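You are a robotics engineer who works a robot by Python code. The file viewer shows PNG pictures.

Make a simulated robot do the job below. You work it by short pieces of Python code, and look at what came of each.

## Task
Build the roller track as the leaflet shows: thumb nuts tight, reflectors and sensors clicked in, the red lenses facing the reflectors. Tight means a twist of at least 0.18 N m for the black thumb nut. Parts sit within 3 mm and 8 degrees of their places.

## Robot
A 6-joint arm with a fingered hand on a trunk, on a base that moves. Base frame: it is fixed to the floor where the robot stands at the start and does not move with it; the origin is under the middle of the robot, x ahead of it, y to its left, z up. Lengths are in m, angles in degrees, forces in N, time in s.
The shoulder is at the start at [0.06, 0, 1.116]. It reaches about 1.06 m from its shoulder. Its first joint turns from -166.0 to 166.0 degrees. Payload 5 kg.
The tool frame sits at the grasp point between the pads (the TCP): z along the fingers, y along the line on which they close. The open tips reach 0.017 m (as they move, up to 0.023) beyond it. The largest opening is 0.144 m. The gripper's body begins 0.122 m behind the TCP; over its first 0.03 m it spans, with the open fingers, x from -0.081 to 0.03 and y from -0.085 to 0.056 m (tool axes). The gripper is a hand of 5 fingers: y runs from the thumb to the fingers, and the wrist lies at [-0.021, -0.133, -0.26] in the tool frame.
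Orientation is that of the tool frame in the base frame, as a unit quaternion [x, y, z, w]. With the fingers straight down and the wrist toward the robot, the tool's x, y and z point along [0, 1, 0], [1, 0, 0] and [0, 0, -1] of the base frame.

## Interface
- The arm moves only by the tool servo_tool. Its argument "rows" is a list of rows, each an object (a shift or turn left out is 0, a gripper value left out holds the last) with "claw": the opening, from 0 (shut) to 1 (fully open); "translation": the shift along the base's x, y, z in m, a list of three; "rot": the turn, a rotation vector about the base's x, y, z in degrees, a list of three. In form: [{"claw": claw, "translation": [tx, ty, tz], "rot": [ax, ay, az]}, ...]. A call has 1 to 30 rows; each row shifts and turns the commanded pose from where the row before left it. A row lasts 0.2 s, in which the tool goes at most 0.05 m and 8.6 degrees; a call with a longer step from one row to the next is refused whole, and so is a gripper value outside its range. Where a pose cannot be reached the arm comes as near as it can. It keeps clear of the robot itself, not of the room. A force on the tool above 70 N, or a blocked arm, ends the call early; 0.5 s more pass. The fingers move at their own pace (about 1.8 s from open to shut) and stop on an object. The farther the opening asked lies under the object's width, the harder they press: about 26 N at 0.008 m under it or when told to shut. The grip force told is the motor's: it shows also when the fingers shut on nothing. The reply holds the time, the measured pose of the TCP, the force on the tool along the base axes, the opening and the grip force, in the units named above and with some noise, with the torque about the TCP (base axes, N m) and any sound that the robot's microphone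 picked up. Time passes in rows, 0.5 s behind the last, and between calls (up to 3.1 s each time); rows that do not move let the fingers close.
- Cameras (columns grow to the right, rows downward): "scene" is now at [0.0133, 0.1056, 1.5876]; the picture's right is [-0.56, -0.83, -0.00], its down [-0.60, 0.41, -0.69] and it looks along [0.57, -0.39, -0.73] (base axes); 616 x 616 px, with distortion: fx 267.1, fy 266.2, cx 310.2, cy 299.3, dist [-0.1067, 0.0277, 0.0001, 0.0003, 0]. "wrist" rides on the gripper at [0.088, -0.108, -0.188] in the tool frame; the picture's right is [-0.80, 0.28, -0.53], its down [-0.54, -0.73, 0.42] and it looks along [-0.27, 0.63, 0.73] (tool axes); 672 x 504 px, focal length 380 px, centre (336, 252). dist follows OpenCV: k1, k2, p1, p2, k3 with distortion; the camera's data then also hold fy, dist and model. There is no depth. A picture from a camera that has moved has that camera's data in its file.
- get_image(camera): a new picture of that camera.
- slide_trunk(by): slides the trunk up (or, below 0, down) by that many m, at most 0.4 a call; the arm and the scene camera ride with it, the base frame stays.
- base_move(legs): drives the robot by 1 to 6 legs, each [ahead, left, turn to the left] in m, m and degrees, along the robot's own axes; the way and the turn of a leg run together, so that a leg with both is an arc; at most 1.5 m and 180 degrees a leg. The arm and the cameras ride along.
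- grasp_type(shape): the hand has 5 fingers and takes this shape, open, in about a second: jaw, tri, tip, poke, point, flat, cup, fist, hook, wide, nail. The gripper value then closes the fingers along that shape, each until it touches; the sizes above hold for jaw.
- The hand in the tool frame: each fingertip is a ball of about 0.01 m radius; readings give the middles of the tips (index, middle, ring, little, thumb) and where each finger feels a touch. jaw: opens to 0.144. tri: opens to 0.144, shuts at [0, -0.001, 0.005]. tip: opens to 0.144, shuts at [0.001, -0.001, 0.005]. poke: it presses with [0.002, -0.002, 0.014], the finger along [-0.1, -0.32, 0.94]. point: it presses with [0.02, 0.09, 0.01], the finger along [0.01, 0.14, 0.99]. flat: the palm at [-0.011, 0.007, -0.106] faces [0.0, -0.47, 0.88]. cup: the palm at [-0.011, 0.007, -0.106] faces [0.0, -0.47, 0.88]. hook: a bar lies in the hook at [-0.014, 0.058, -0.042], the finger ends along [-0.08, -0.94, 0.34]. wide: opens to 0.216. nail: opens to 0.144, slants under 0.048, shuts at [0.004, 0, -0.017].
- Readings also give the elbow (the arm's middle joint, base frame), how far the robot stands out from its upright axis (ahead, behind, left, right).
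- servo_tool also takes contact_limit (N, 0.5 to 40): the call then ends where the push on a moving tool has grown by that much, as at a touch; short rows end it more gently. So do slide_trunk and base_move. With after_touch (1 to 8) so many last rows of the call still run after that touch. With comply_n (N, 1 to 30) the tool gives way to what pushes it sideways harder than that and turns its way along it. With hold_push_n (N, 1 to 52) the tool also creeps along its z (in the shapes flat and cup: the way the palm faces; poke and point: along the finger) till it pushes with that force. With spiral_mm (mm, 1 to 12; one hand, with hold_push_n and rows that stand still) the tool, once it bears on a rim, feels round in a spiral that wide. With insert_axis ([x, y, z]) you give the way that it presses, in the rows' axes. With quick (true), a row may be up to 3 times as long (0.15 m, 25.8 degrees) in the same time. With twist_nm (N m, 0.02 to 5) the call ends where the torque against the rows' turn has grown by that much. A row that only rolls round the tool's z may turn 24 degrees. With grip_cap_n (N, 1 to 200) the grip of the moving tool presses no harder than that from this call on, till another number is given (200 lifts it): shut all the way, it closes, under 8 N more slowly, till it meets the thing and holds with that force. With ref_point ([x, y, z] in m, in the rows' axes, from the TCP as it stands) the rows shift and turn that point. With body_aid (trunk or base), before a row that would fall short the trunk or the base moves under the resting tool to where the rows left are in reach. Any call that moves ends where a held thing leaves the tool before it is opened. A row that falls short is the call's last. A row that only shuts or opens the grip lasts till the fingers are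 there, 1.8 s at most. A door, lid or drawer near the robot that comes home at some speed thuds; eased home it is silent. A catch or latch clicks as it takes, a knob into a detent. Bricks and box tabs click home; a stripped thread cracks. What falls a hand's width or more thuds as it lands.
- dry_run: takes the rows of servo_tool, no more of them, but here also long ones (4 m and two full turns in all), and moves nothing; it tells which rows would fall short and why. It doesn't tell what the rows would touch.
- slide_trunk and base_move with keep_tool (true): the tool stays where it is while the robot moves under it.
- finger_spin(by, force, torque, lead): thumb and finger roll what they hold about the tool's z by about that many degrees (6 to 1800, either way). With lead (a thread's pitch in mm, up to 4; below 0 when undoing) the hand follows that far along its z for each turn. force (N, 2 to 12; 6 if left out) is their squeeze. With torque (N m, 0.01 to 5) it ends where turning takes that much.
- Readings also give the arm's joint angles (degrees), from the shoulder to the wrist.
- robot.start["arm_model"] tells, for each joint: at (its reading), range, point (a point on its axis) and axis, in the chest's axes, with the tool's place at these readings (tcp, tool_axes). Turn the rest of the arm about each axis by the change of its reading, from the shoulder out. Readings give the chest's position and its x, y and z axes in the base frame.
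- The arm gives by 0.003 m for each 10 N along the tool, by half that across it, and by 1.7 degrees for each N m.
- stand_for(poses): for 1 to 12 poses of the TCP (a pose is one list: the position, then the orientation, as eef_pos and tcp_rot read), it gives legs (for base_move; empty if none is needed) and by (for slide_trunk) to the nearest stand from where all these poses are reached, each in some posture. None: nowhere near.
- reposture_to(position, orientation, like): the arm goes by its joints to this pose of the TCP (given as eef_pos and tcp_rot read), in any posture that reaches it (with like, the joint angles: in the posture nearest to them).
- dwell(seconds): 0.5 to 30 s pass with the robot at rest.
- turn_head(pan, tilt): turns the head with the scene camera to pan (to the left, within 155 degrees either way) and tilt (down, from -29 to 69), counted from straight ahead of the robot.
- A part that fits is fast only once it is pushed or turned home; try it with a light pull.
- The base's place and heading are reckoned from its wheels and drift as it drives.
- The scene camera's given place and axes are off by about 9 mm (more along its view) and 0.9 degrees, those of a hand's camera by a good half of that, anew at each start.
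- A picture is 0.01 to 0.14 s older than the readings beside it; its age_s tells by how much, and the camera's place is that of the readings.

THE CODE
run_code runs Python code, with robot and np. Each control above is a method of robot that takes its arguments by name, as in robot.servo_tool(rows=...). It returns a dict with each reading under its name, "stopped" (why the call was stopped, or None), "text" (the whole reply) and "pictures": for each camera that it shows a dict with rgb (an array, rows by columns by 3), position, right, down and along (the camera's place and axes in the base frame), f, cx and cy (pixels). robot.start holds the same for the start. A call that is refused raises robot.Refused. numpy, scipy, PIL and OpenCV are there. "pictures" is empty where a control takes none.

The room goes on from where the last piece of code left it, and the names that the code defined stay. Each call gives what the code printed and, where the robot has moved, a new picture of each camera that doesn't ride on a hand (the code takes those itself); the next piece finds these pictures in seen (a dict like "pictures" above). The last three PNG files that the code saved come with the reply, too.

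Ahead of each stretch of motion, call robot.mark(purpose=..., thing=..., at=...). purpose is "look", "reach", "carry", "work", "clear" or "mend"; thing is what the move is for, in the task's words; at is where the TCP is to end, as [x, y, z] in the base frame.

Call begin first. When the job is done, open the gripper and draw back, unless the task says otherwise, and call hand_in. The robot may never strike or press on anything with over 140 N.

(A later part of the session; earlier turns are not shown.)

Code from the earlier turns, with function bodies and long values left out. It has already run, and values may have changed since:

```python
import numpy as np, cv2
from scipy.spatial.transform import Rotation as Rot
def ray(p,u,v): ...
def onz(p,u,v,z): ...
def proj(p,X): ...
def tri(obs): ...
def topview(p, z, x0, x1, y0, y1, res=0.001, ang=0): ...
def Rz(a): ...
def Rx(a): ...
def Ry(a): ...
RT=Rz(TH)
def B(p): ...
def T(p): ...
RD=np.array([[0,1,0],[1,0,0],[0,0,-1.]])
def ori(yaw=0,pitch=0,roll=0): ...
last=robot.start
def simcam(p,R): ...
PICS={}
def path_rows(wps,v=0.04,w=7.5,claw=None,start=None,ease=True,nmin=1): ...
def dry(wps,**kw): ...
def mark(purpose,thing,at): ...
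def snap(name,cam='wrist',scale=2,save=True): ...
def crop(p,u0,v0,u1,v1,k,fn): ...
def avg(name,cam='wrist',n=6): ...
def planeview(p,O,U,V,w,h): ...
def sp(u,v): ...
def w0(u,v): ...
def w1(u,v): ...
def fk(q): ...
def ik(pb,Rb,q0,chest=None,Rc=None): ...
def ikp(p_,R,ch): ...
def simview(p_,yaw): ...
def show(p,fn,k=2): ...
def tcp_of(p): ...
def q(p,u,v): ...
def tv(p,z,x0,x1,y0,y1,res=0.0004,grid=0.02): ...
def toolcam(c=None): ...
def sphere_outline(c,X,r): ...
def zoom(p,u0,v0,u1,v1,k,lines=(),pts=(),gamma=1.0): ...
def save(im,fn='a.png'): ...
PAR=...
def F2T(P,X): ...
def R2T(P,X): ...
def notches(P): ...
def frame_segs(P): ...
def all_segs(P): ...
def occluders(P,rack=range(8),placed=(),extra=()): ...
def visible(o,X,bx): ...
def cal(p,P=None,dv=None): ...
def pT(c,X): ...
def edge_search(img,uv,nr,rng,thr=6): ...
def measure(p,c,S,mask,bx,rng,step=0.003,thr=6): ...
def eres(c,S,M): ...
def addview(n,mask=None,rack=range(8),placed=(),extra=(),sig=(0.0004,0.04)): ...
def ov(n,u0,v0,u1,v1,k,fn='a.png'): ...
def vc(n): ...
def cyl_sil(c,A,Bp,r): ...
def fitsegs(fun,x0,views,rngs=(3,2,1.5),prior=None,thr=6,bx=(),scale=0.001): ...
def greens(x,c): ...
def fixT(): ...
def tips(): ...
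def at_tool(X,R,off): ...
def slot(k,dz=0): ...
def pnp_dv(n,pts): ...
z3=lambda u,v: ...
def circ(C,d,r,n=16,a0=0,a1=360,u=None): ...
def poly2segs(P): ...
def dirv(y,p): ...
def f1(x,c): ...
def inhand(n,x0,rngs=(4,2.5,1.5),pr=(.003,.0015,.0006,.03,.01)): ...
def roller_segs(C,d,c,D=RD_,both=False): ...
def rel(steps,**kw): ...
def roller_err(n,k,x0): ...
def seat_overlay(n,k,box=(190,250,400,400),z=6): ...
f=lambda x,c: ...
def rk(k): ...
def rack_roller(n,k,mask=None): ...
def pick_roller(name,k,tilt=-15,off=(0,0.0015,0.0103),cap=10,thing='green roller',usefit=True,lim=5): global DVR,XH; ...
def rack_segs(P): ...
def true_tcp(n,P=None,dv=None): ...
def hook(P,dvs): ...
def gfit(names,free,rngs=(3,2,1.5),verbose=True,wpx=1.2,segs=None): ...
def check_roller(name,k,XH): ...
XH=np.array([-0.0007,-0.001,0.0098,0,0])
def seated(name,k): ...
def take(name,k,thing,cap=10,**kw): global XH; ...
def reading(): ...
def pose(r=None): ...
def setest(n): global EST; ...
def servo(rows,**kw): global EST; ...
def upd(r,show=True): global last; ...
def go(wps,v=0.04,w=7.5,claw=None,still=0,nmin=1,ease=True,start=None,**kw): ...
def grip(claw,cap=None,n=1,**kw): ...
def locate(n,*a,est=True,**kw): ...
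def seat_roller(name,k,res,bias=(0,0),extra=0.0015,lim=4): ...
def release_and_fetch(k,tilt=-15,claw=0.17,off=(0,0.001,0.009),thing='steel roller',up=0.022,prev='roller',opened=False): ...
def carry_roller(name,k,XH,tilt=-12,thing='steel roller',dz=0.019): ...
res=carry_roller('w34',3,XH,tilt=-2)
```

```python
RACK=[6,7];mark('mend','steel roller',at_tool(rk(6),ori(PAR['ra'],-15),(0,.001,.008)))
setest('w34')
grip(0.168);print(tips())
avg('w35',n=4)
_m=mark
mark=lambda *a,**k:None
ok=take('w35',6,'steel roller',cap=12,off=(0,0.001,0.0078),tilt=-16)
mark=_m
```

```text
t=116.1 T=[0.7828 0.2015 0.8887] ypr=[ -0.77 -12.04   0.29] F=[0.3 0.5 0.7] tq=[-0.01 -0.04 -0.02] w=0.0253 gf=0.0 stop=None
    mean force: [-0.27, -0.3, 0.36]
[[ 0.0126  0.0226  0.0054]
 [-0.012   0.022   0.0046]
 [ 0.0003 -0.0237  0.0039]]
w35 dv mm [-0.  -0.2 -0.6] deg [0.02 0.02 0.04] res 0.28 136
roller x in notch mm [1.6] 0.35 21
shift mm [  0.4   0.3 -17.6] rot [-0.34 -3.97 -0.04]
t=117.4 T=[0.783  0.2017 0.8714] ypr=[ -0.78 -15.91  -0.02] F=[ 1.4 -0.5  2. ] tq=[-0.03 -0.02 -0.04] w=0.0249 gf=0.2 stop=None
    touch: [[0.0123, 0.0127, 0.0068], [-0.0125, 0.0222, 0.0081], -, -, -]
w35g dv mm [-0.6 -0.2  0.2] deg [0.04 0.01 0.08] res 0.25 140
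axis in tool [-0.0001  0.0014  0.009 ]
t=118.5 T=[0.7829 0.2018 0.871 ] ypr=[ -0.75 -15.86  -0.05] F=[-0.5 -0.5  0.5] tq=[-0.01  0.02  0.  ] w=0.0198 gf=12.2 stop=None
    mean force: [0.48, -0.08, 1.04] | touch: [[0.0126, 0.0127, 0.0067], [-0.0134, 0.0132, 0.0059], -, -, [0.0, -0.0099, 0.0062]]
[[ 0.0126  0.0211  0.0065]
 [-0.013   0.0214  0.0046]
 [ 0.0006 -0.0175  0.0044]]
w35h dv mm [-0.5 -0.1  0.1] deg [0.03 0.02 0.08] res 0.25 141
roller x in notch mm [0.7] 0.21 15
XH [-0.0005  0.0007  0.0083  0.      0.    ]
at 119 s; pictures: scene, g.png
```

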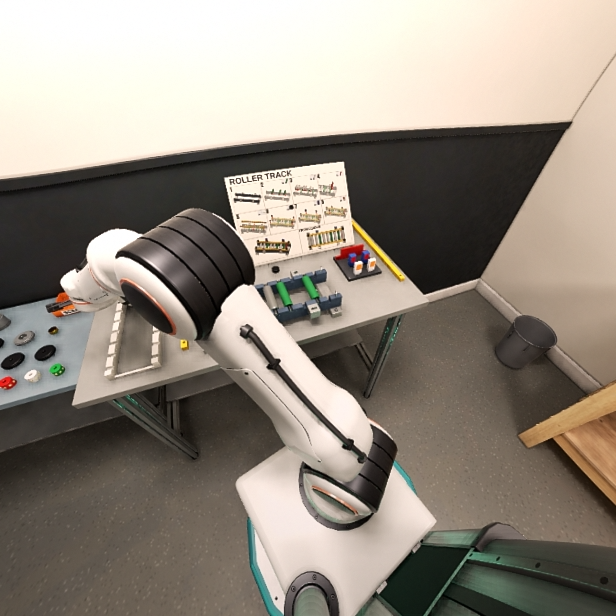

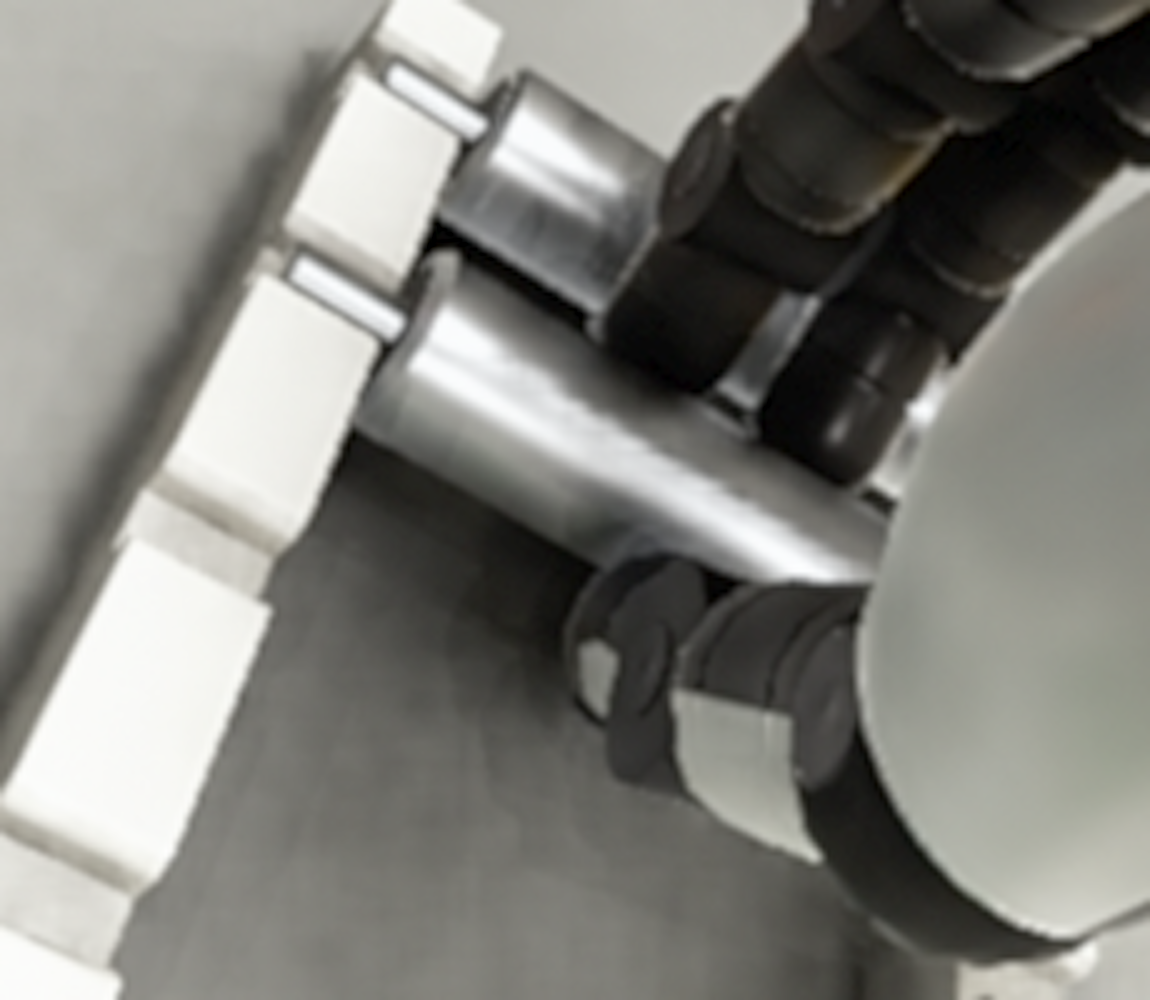

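```python
def carry_roller(name,k,XH,tilt=-12,thing='steel roller',dz=0.019):
    Rp=ori(PAR['fa']-90,tilt);hov=at_tool(slot(k,dz),Rp,XH[:3])+[0.002,0.0,0.001];p,R=pose();p=T(p)
    pit=Rot.from_matrix(RT.T@R@RD.T).as_euler('ZYX',degrees=True)[1]
    z=0.968;a=p+[0,0,.02];b=p+[0,-.012,0];b[2]=0.94;m=b*.55+hov*.45;m[2]=z;c_=hov*.9+b*.1;c_[2]=0.96
    wps=[(b,ori(-6,pit)),(m,ori(-48,(pit+tilt)/2)),(c_,ori(-86,tilt)),(hov,Rp)]
    r1=path_rows([(a,None)],v=0.006,ease=False);r2=path_rows(wps,start=(B(a),R))
    r=robot.dry_run(rows=(r1+r2)[:30])
    if 'would fall short' in r['text']: print(r['text']);return
    mark('carry',thing,at_tool(slot(k),Rp,XH[:3]));w0=last['grip_width']
    r=servo(r1)
    if r['stopped'] or r['grip_width']<w0-0.0025 or r['grasp_force']<9: print('slid');return
    r=servo(r2)
    if r['stopped']: return
    return check_roller(name,k,XH)
RACK=[7];res=carry_roller('w36',3,XH,tilt=-3)
```

```text
t=119.7 T=[0.7835 0.2025 0.8905] ypr=[ -0.68 -15.8   -0.04] F=[ 0.8  0.4 -1.4] tq=[ 0.   -0.04  0.01] w=0.0192 gf=12.1 stop=None
    touch: [[0.0133, 0.013, 0.0068], [-0.0114, 0.0127, 0.0065], -, -, [-0.0002, -0.0102, 0.0064]]
t=123.3 T=[ 0.6077 -0.1367  0.9251] ypr=[-90.78  -3.34   0.02] F=[ 0.4  1.3 -1.8] tq=[ 0.    0.   -0.03] w=0.019 gf=11.6 stop=None
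    touch: [[0.0127, 0.0124, 0.0069], [-0.012, 0.0125, 0.0054], -, -, [-0.0002, -0.0102, 0.0058]]
w36 dv mm [-0.2  1.1  0.6] deg [0.06 0.01 0.05] res 0.31 315
in hand [-0.0005  0.0001  0.0085] [-0.13  0.05] 0.18 14 | roller-seat mm [ 0.4  0.2 19.9] yaw 0.08 pitch 0.05
at 123 s; pictures: scene, a.png
```

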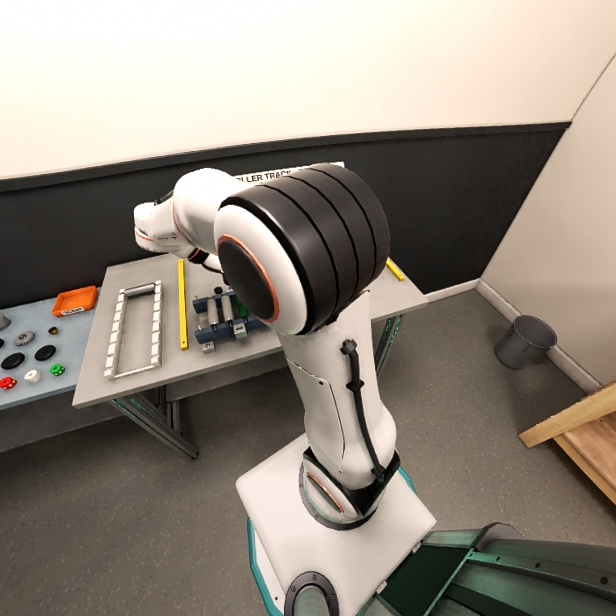

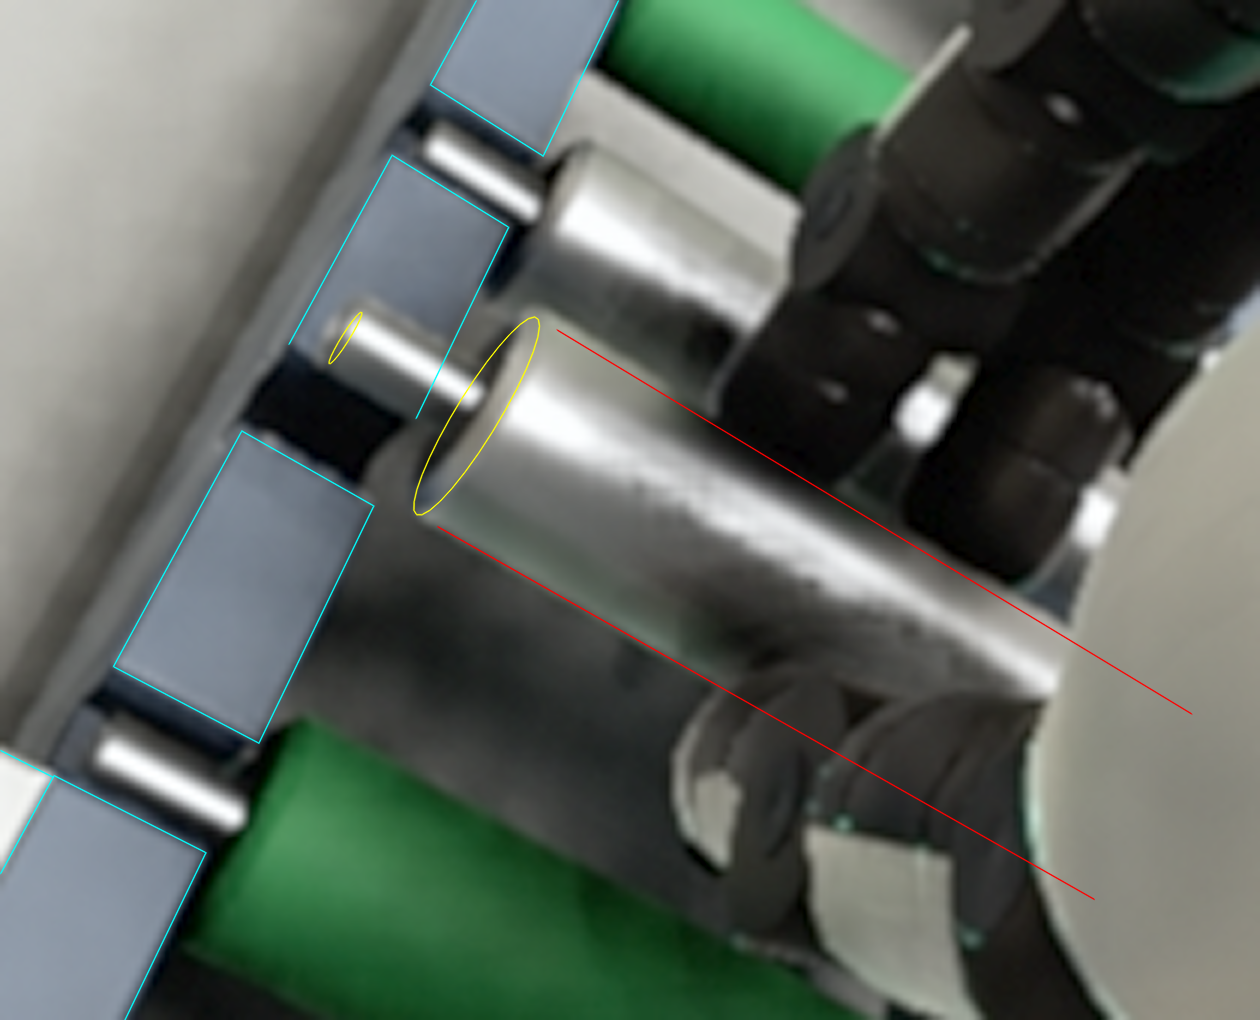

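```python
x=seat_roller('w37',3,res,bias=(0.0002,0.0),extra=-0.001,lim=3)
```

```text
t=125.2 T=[ 0.6084 -0.1367  0.9123] ypr=[-90.81  -3.45  -0.02] F=[-0.8  0.3 -0.3] tq=[-0.02  0.01 -0.04] w=0.0189 gf=12.0 stop=stopped in row 7: the force on the tool changed by as much as was asked; the commanded pose now lies on the row's line, as far along as the tool got
    touch: [[0.0131, 0.0128, 0.0068], [-0.0123, 0.0159, 0.0074], -, -, [-0.0002, -0.0099, 0.006]]
w37 dv mm [-0.9  0.3 -0.2] deg [0.05 0.03 0.04] res 0.26 309
seat dy,dz mm [-0.   0.2] yaw,pitch [ 0.  -0.2] 0.14 4 seat in tool [-0.0009 -0.0009  0.0149]
at 125 s; pictures: scene, a.png
```

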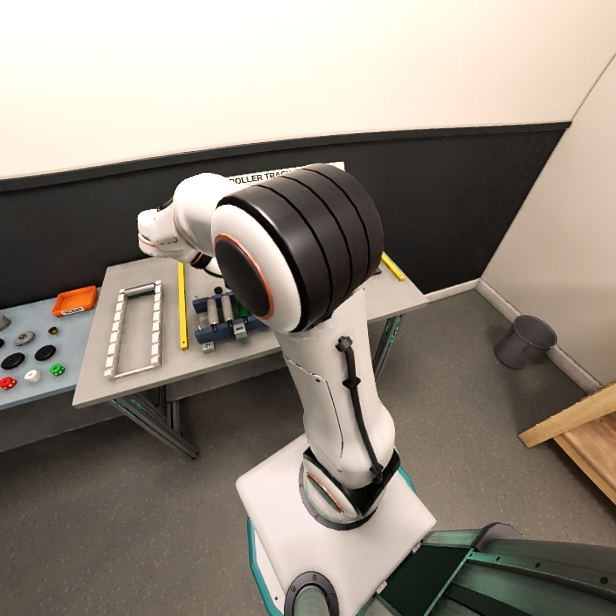

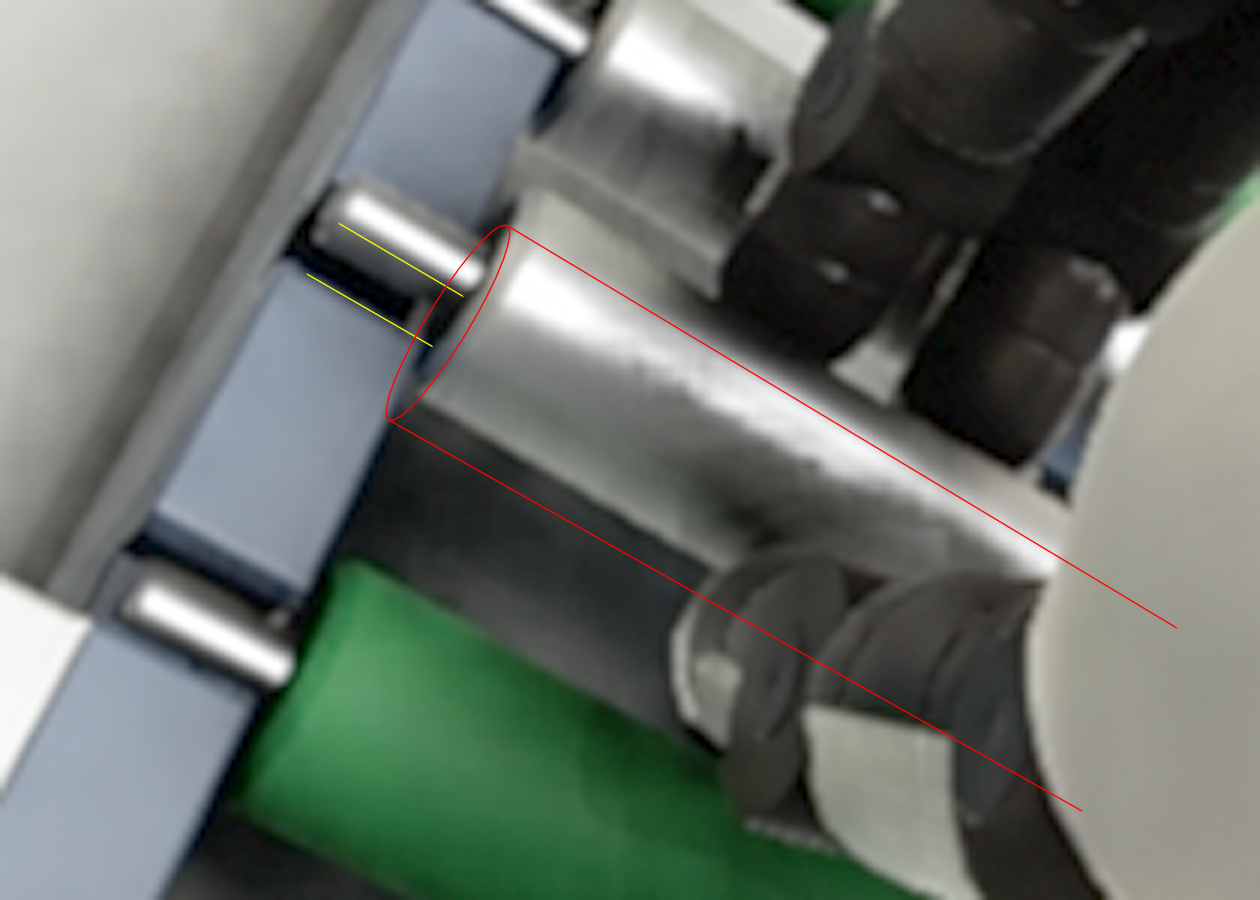

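```python
p,R=pose();C=T(p)+T(R@np.array([0,0.0001,0.0085]))
def st(tilt,dz,dy=0): Rr=ori(PAR['fa']-90,tilt);return (at_tool(C+[0,dy,dz],Rr,(0,0.0001,0.0085)),Rr)
go([st(-8,-0.002,0.0006),st(-12,-0.0055,0.0008)],v=0.002,w=3,contact_limit=3)
x=seated('w38',3)
```

```text
t=126.4 T=[ 0.6098 -0.1356  0.9119] ypr=[-90.87  -6.5    0.27] F=[-1.4 -2.4 -0.5] tq=[0.05 0.01 0.  ] w=0.0199 gf=11.5 stop=stopped in row 4: the force on the tool changed by as much as was asked; the commanded pose now lies on the row's line, as far along as the tool got
    touch: [[0.0134, 0.0131, 0.0067], [-0.012, 0.0124, 0.0054], -, -, [0.0007, -0.0138, 0.0066]]
w38 dv mm [-1.4  0.   0.5] deg [0.01 0.04 0.04] res 0.32 304
seat dy,dz mm [ 0.2 -2.4] yaw,pitch [ 0.  -0.3] 0.26 5 seat in tool [-0.0019 -0.001   0.0154]
at 126 s; pictures: scene, a.png
```

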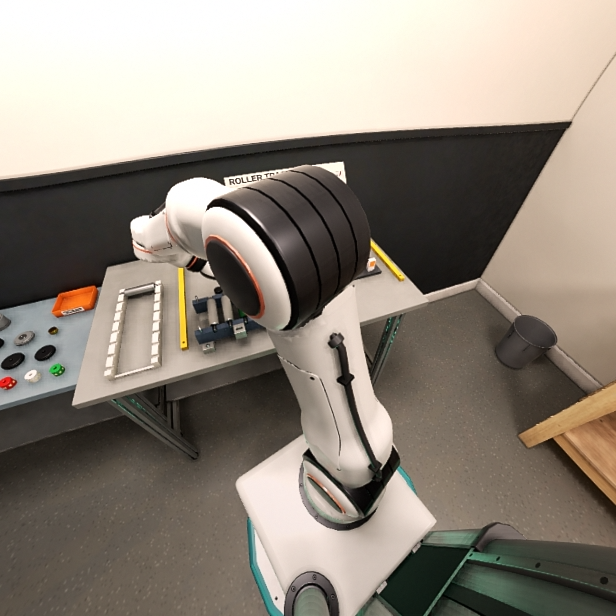

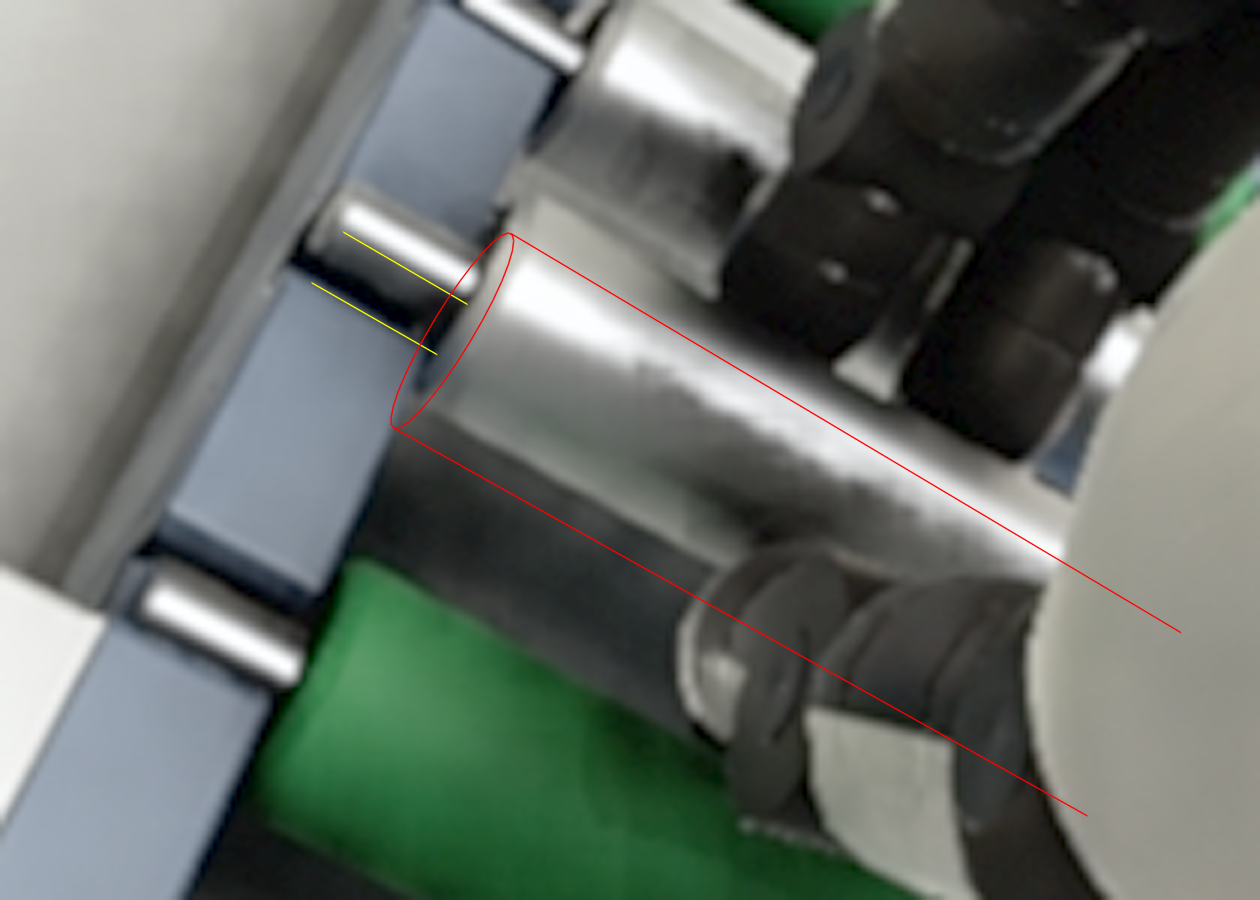

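```python
mark('carry','steel roller',T(pose()[0]))
grip(0.163)
x=seated('w39',3)
```

```text
t=127.1 T=[ 0.6082 -0.1356  0.9118] ypr=[-90.83  -6.48   0.31] F=[-0.2 -1.7  1.6] tq=[0.   0.   0.02] w=0.0224 gf=0.0 stop=None
    mean force: [-1.0, -1.97, 0.86] | touch: [-, -, -, -, [0.0017, -0.0225, 0.0069]]
w39 dv mm [0.1 0.4 1.1] deg [0.02 0.   0.04] res 0.3 304
seat dy,dz mm [-0.2  3.6] yaw,pitch [-0.   1.2] 0.08 14 seat in tool [-0.0019 -0.0006  0.0158]
at 127 s; pictures: scene, a.png
```

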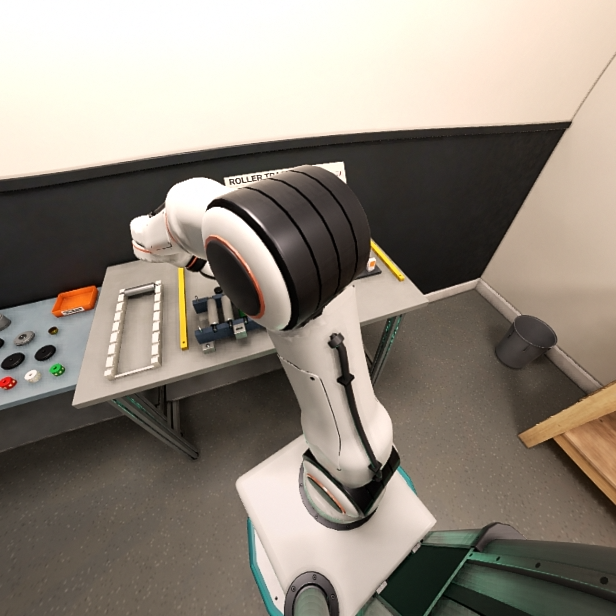

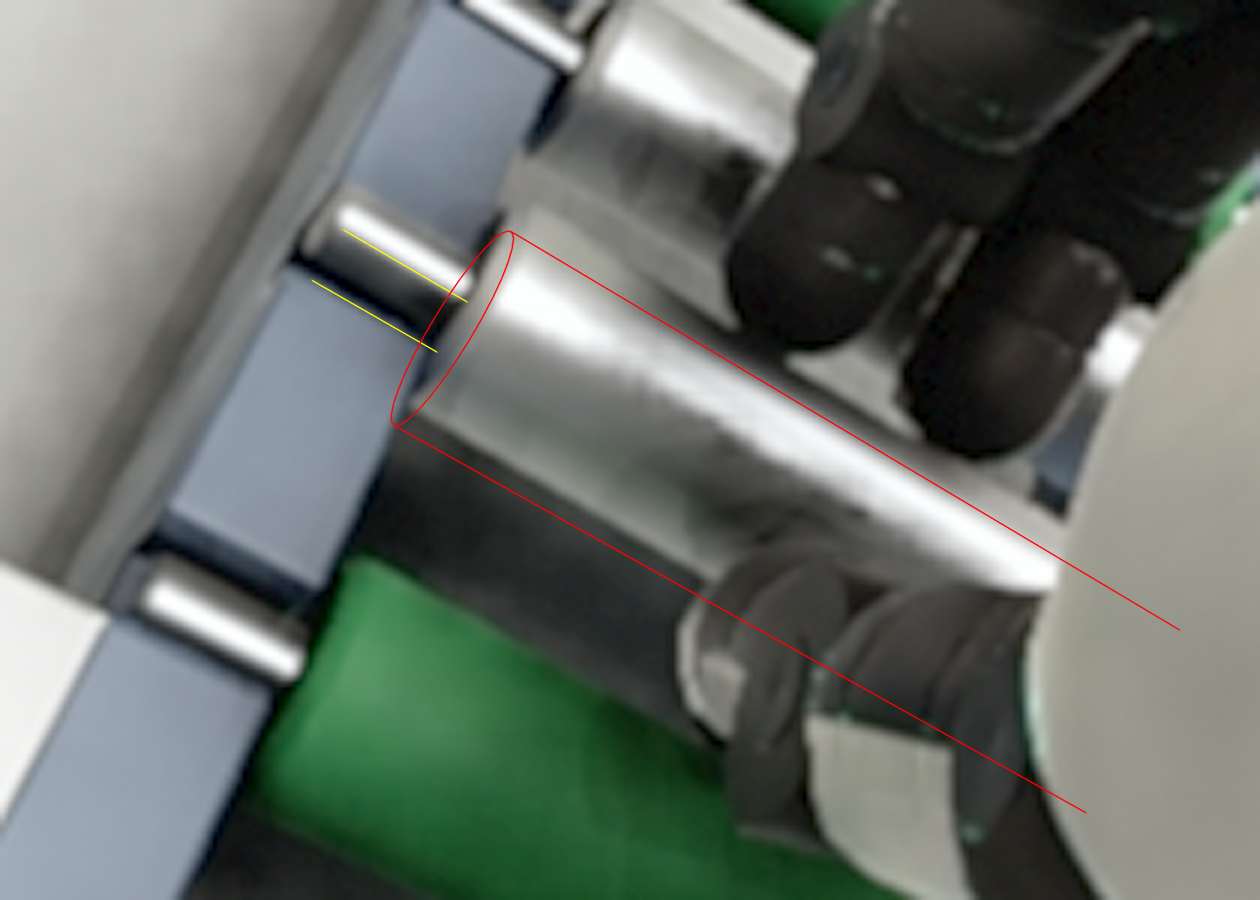

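```python
x=seated('w40',3)
save(zoom(PICS['w40'],200,240,320,340,11,gamma=.6),'b.png')
```

```text
w40 dv mm [0.1 0.4 1.1] deg [0.02 0.   0.04] res 0.3 304
seat dy,dz mm [-0.2  3.5] yaw,pitch [-0.   1.2] 0.09 14 seat in tool [-0.0018 -0.0006  0.0158]
at 127 s; pictures: a.png, b.png
```

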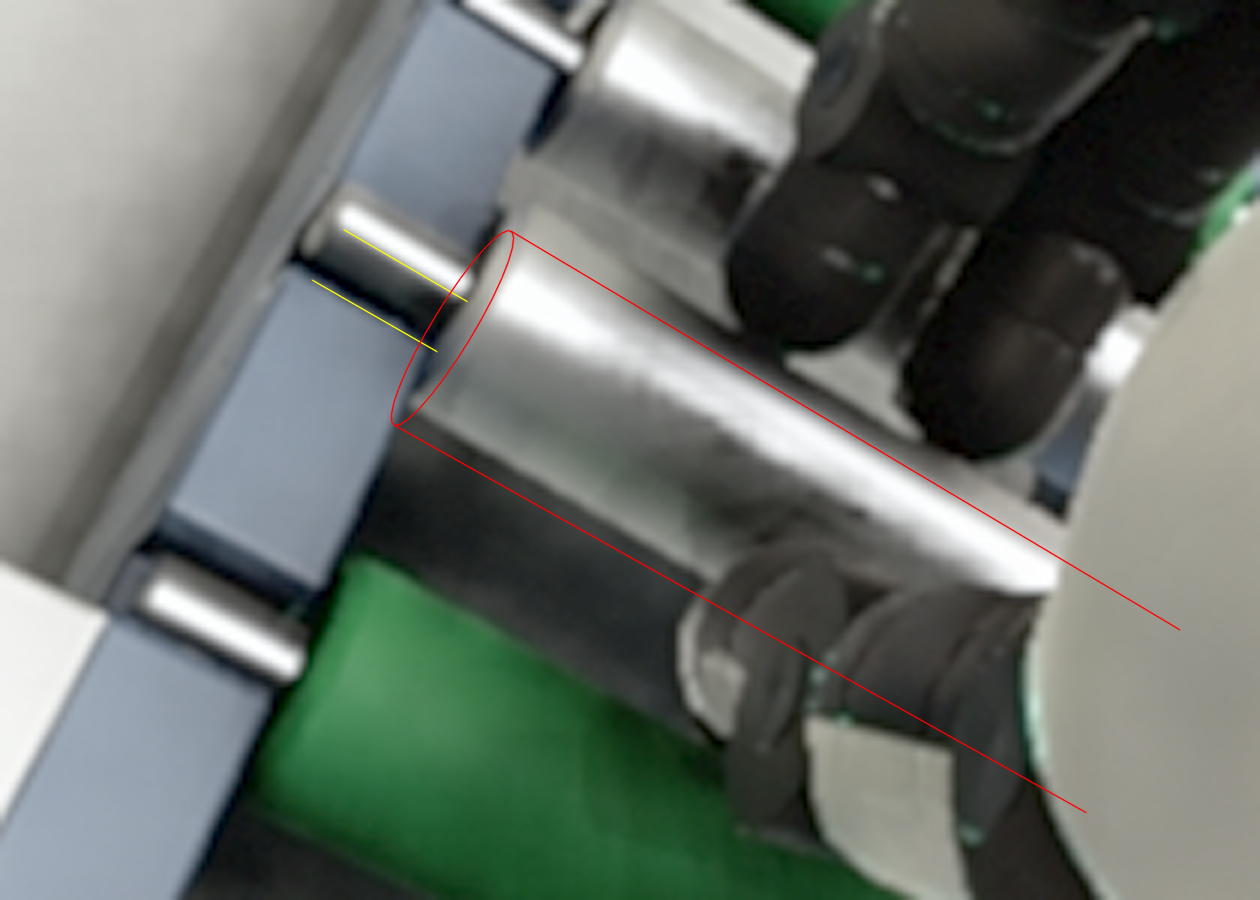

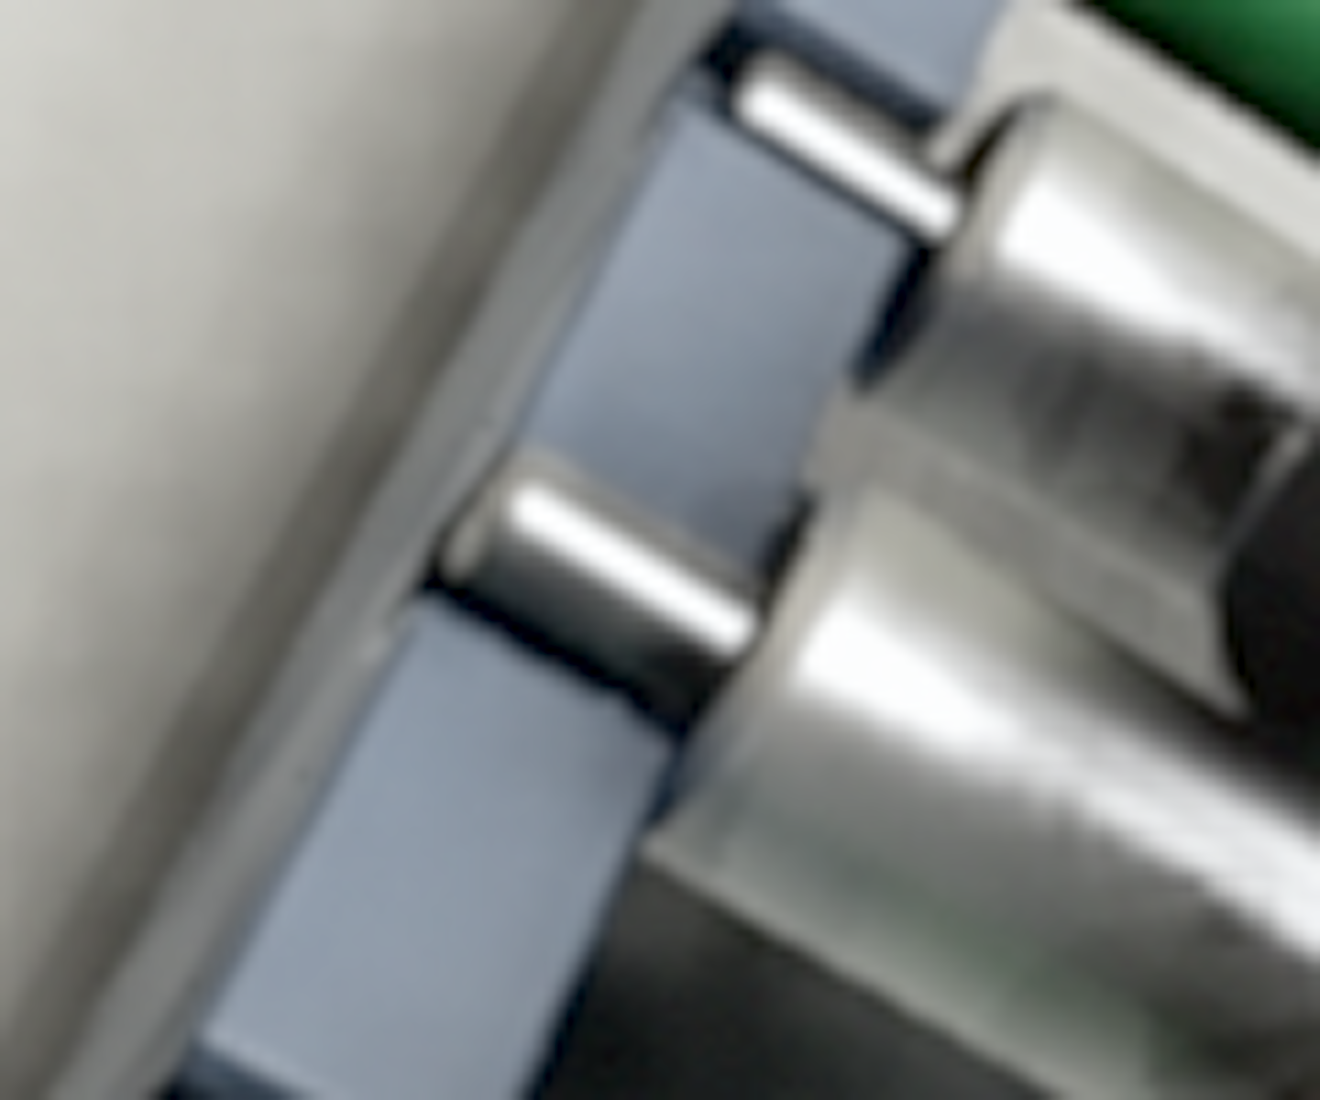

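```python
p,R=pose();mark('clear','steel roller',T(p)+[0,0,.025])
rel([(np.array([0,0.0005,0.005]),None),(np.array([0,0.001,0.025]),None)],v=0.007)
x=seated('w41',3)
save(zoom(PICS['w41'],170,250,400,450,5,gamma=.7),'b.png')
```

```text
t=129.0 T=[ 0.6078 -0.1346  0.9375] ypr=[-90.85  -6.51   0.32] F=[-0.4 -0.4  0. ] tq=[-0.    0.01  0.  ] w=0.0244 gf=0.1 stop=None
w41 dv mm [-0.1  0.5 -0.2] deg [0.04 0.01 0.06] res 0.31 325
seat dy,dz mm [ 0.6 -1.5] yaw,pitch [0.  0.2] 0.3 25 seat in tool [-0.0014 -0.0023  0.0401]
at 129 s; pictures: scene, a.png, b.png
```

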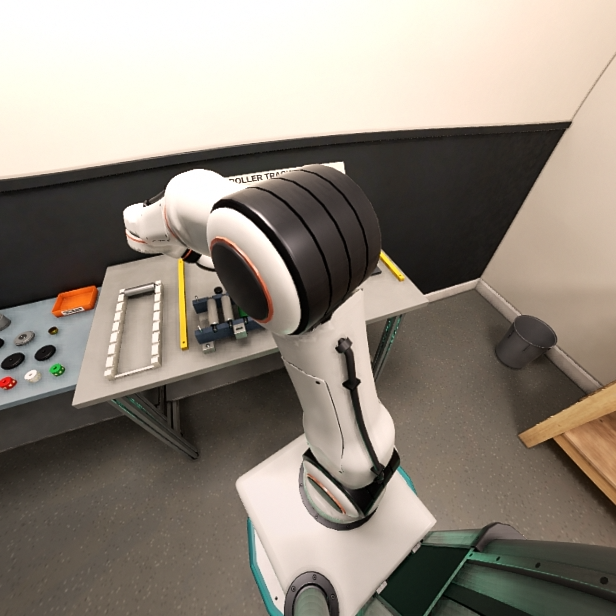

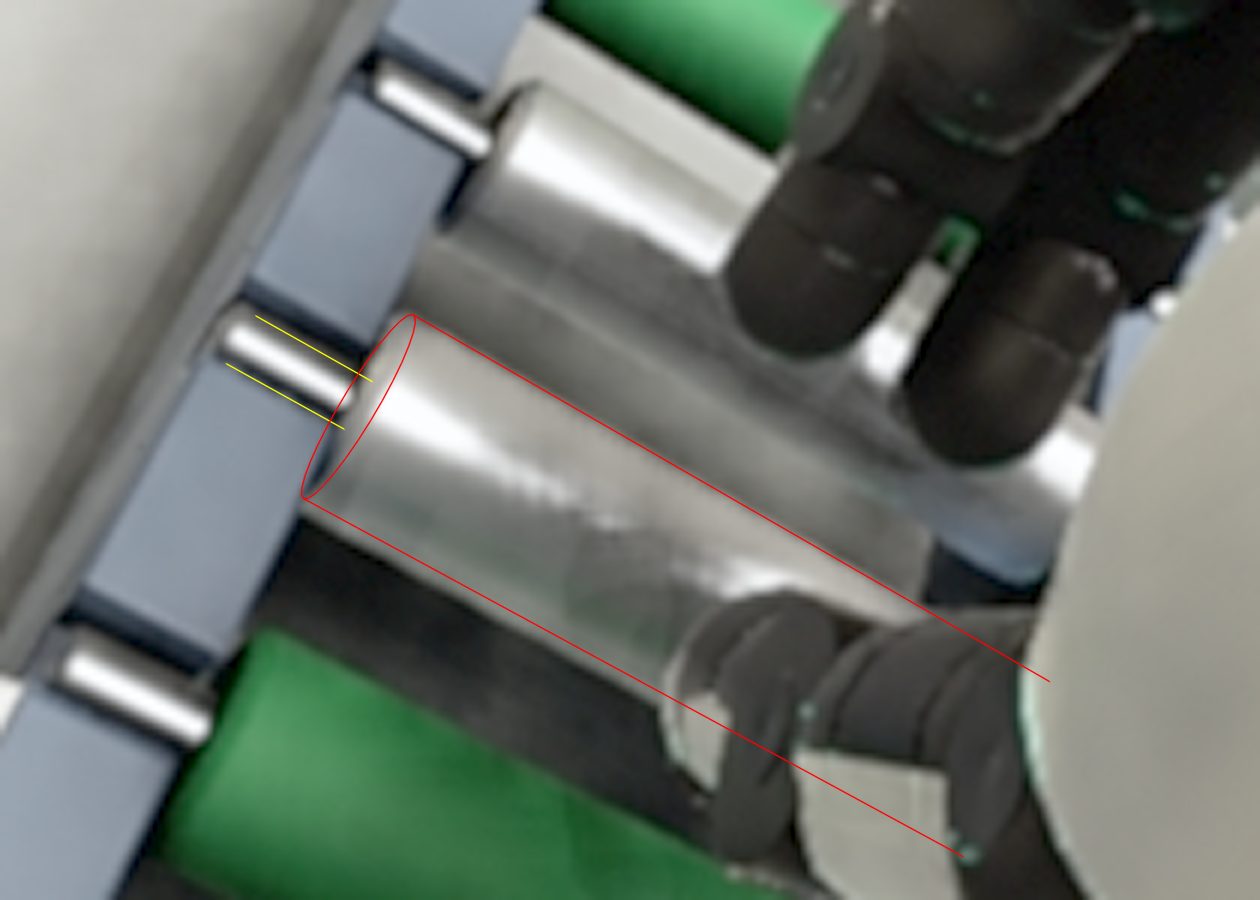

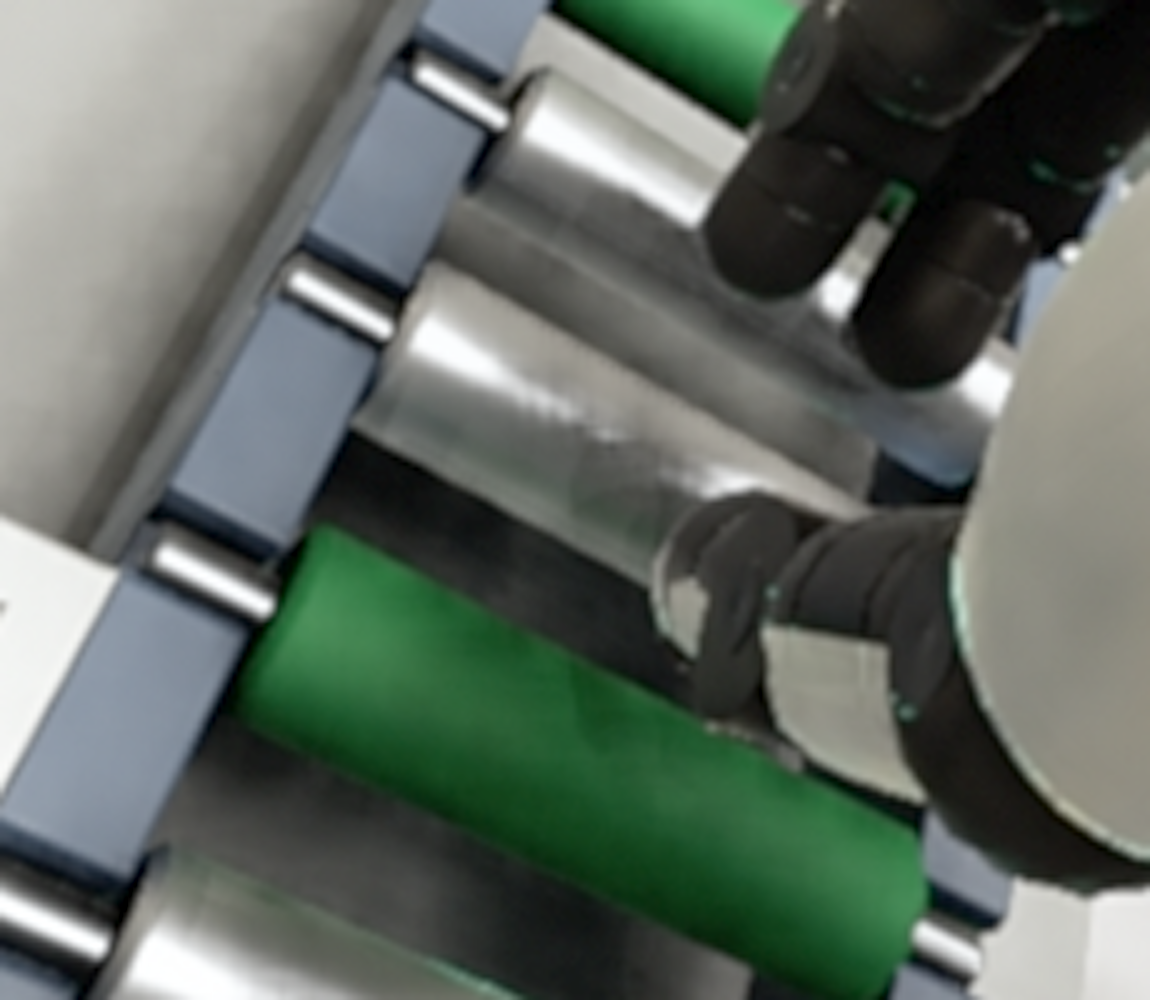

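```python
PLACED=[0,1,2,3,4,5,7]
def fetch(k,tilt=-15,off=(0,0.001,0.009),thing='steel roller',up=0.022):
    p,R=pose();p=T(p);pit=Rot.from_matrix(RT.T@R@RD.T).as_euler('ZYX',degrees=True)[1]
    Rg=ori(PAR['ra'],tilt);pg=at_tool(rk(k),Rg,off);hov=pg+[-.001,0,up]
    m=(p+hov)/2;m[2]=0.965;b=hov+[0,-.02,0];b[2]=0.94;a=p*.9+hov*.1;a[2]=0.955
    wps=[(a,ori(-85,pit)),(m,ori(-45,(tilt+pit)/2)),(b,ori(-4,tilt)),(hov,Rg)]
    r=robot.dry_run(rows=path_rows(wps)[:30])
    if 'would fall short' in r['text']: print(r['text']);return
    mark('reach',thing,pg);go(wps);print(tips())
fetch(7)
avg('w42',n=4)
ok=take('w42',7,'steel roller',cap=12,off=(0,0.0005,0.008))
if ok and last['grip_width']>0.016 and XH[2]<0.0093:
    RACK=[];res=carry_roller('w43',6,XH,tilt=-4)
```

```text
t=132.5 T=[0.8223 0.2007 0.893 ] ypr=[ -0.59 -14.74  -0.24] F=[-0.2  0.6  0.3] tq=[ 0.    0.   -0.01] w=0.0244 gf=0.1 stop=None
[[ 0.0136  0.0216  0.0044]
 [-0.0113  0.0208  0.0052]
 [-0.0003 -0.0234  0.0034]]
w42 dv mm [ 1.  -0.8  0.5] deg [0.   0.   0.07] res 0.27 117
roller x in notch mm [1.3] 0.21 24
shift mm [  0.1   1.2 -22.7] rot [ 0.22 -0.27 -0.11]
t=134.1 T=[0.8236 0.2019 0.8705] ypr=[ -0.67 -15.39   0.01] F=[ 1.  -0.3  0.4] tq=[ 0.03 -0.03 -0.04] w=0.0243 gf=0.0 stop=None
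    touch: [-, [-0.0123, 0.0119, 0.0067], -, -, -]
w42g dv mm [-0.1  0.1  0.7] deg [ 0.05 -0.01  0.08] res 0.31 118
axis in tool [-0.0011  0.0002  0.0084]
t=135.2 T=[0.8234 0.2022 0.8704] ypr=[ -0.61 -15.4   -0.02] F=[ 0.4  0.1 -0.1] tq=[-0.01 -0.01  0.05] w=0.0215 gf=12.5 stop=None
    mean force: [0.57, -0.32, 0.37] | touch: [[0.0122, 0.011, 0.0058], [-0.0135, 0.0123, 0.0069], -, -, [-0.0009, -0.0106, 0.0051]]
[[ 0.0124  0.0203  0.0048]
 [-0.0126  0.0202  0.0046]
 [-0.0002 -0.0197  0.0046]]
w42h dv mm [0.1 0.3 0.6] deg [0.06 0.01 0.08] res 0.33 118
roller x in notch mm [0.5] 0.11 11
XH [-0.0019 -0.0005  0.0078  0.      0.    ]
t=136.4 T=[0.8241 0.2022 0.8904] ypr=[ -0.58 -15.38  -0.01] F=[ 0.8  0.9 -1.2] tq=[ 0.    0.03 -0.02] w=0.0211 gf=11.9 stop=None
    touch: [[0.0127, 0.012, 0.0061], [-0.0121, 0.0118, 0.0054], -, -, [0.0004, -0.0115, 0.0046]]
t=140.7 T=[ 0.6076 -0.2573  0.9234] ypr=[-90.93  -3.88   0.26] F=[-0.5  0.2 -1.3] tq=[0.01 0.02 0.01] w=0.0211 gf=12.3 stop=None
    touch: [[0.0124, 0.0123, 0.0055], [-0.0117, 0.0125, 0.006], -, -, [-0.0004, -0.0119, 0.0055]]
w43 dv mm [-0.9  0.2  0.4] deg [-0.    0.04 -0.06] res 0.34 183
in hand [-0.0019 -0.0007  0.0078] [-0.04  0.01] 0.04 9 | roller-seat mm [-0.6 -0.4 19. ] yaw -0.26 pitch -0.2
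at 141 s; pictures: scene, g.png, a.png
```

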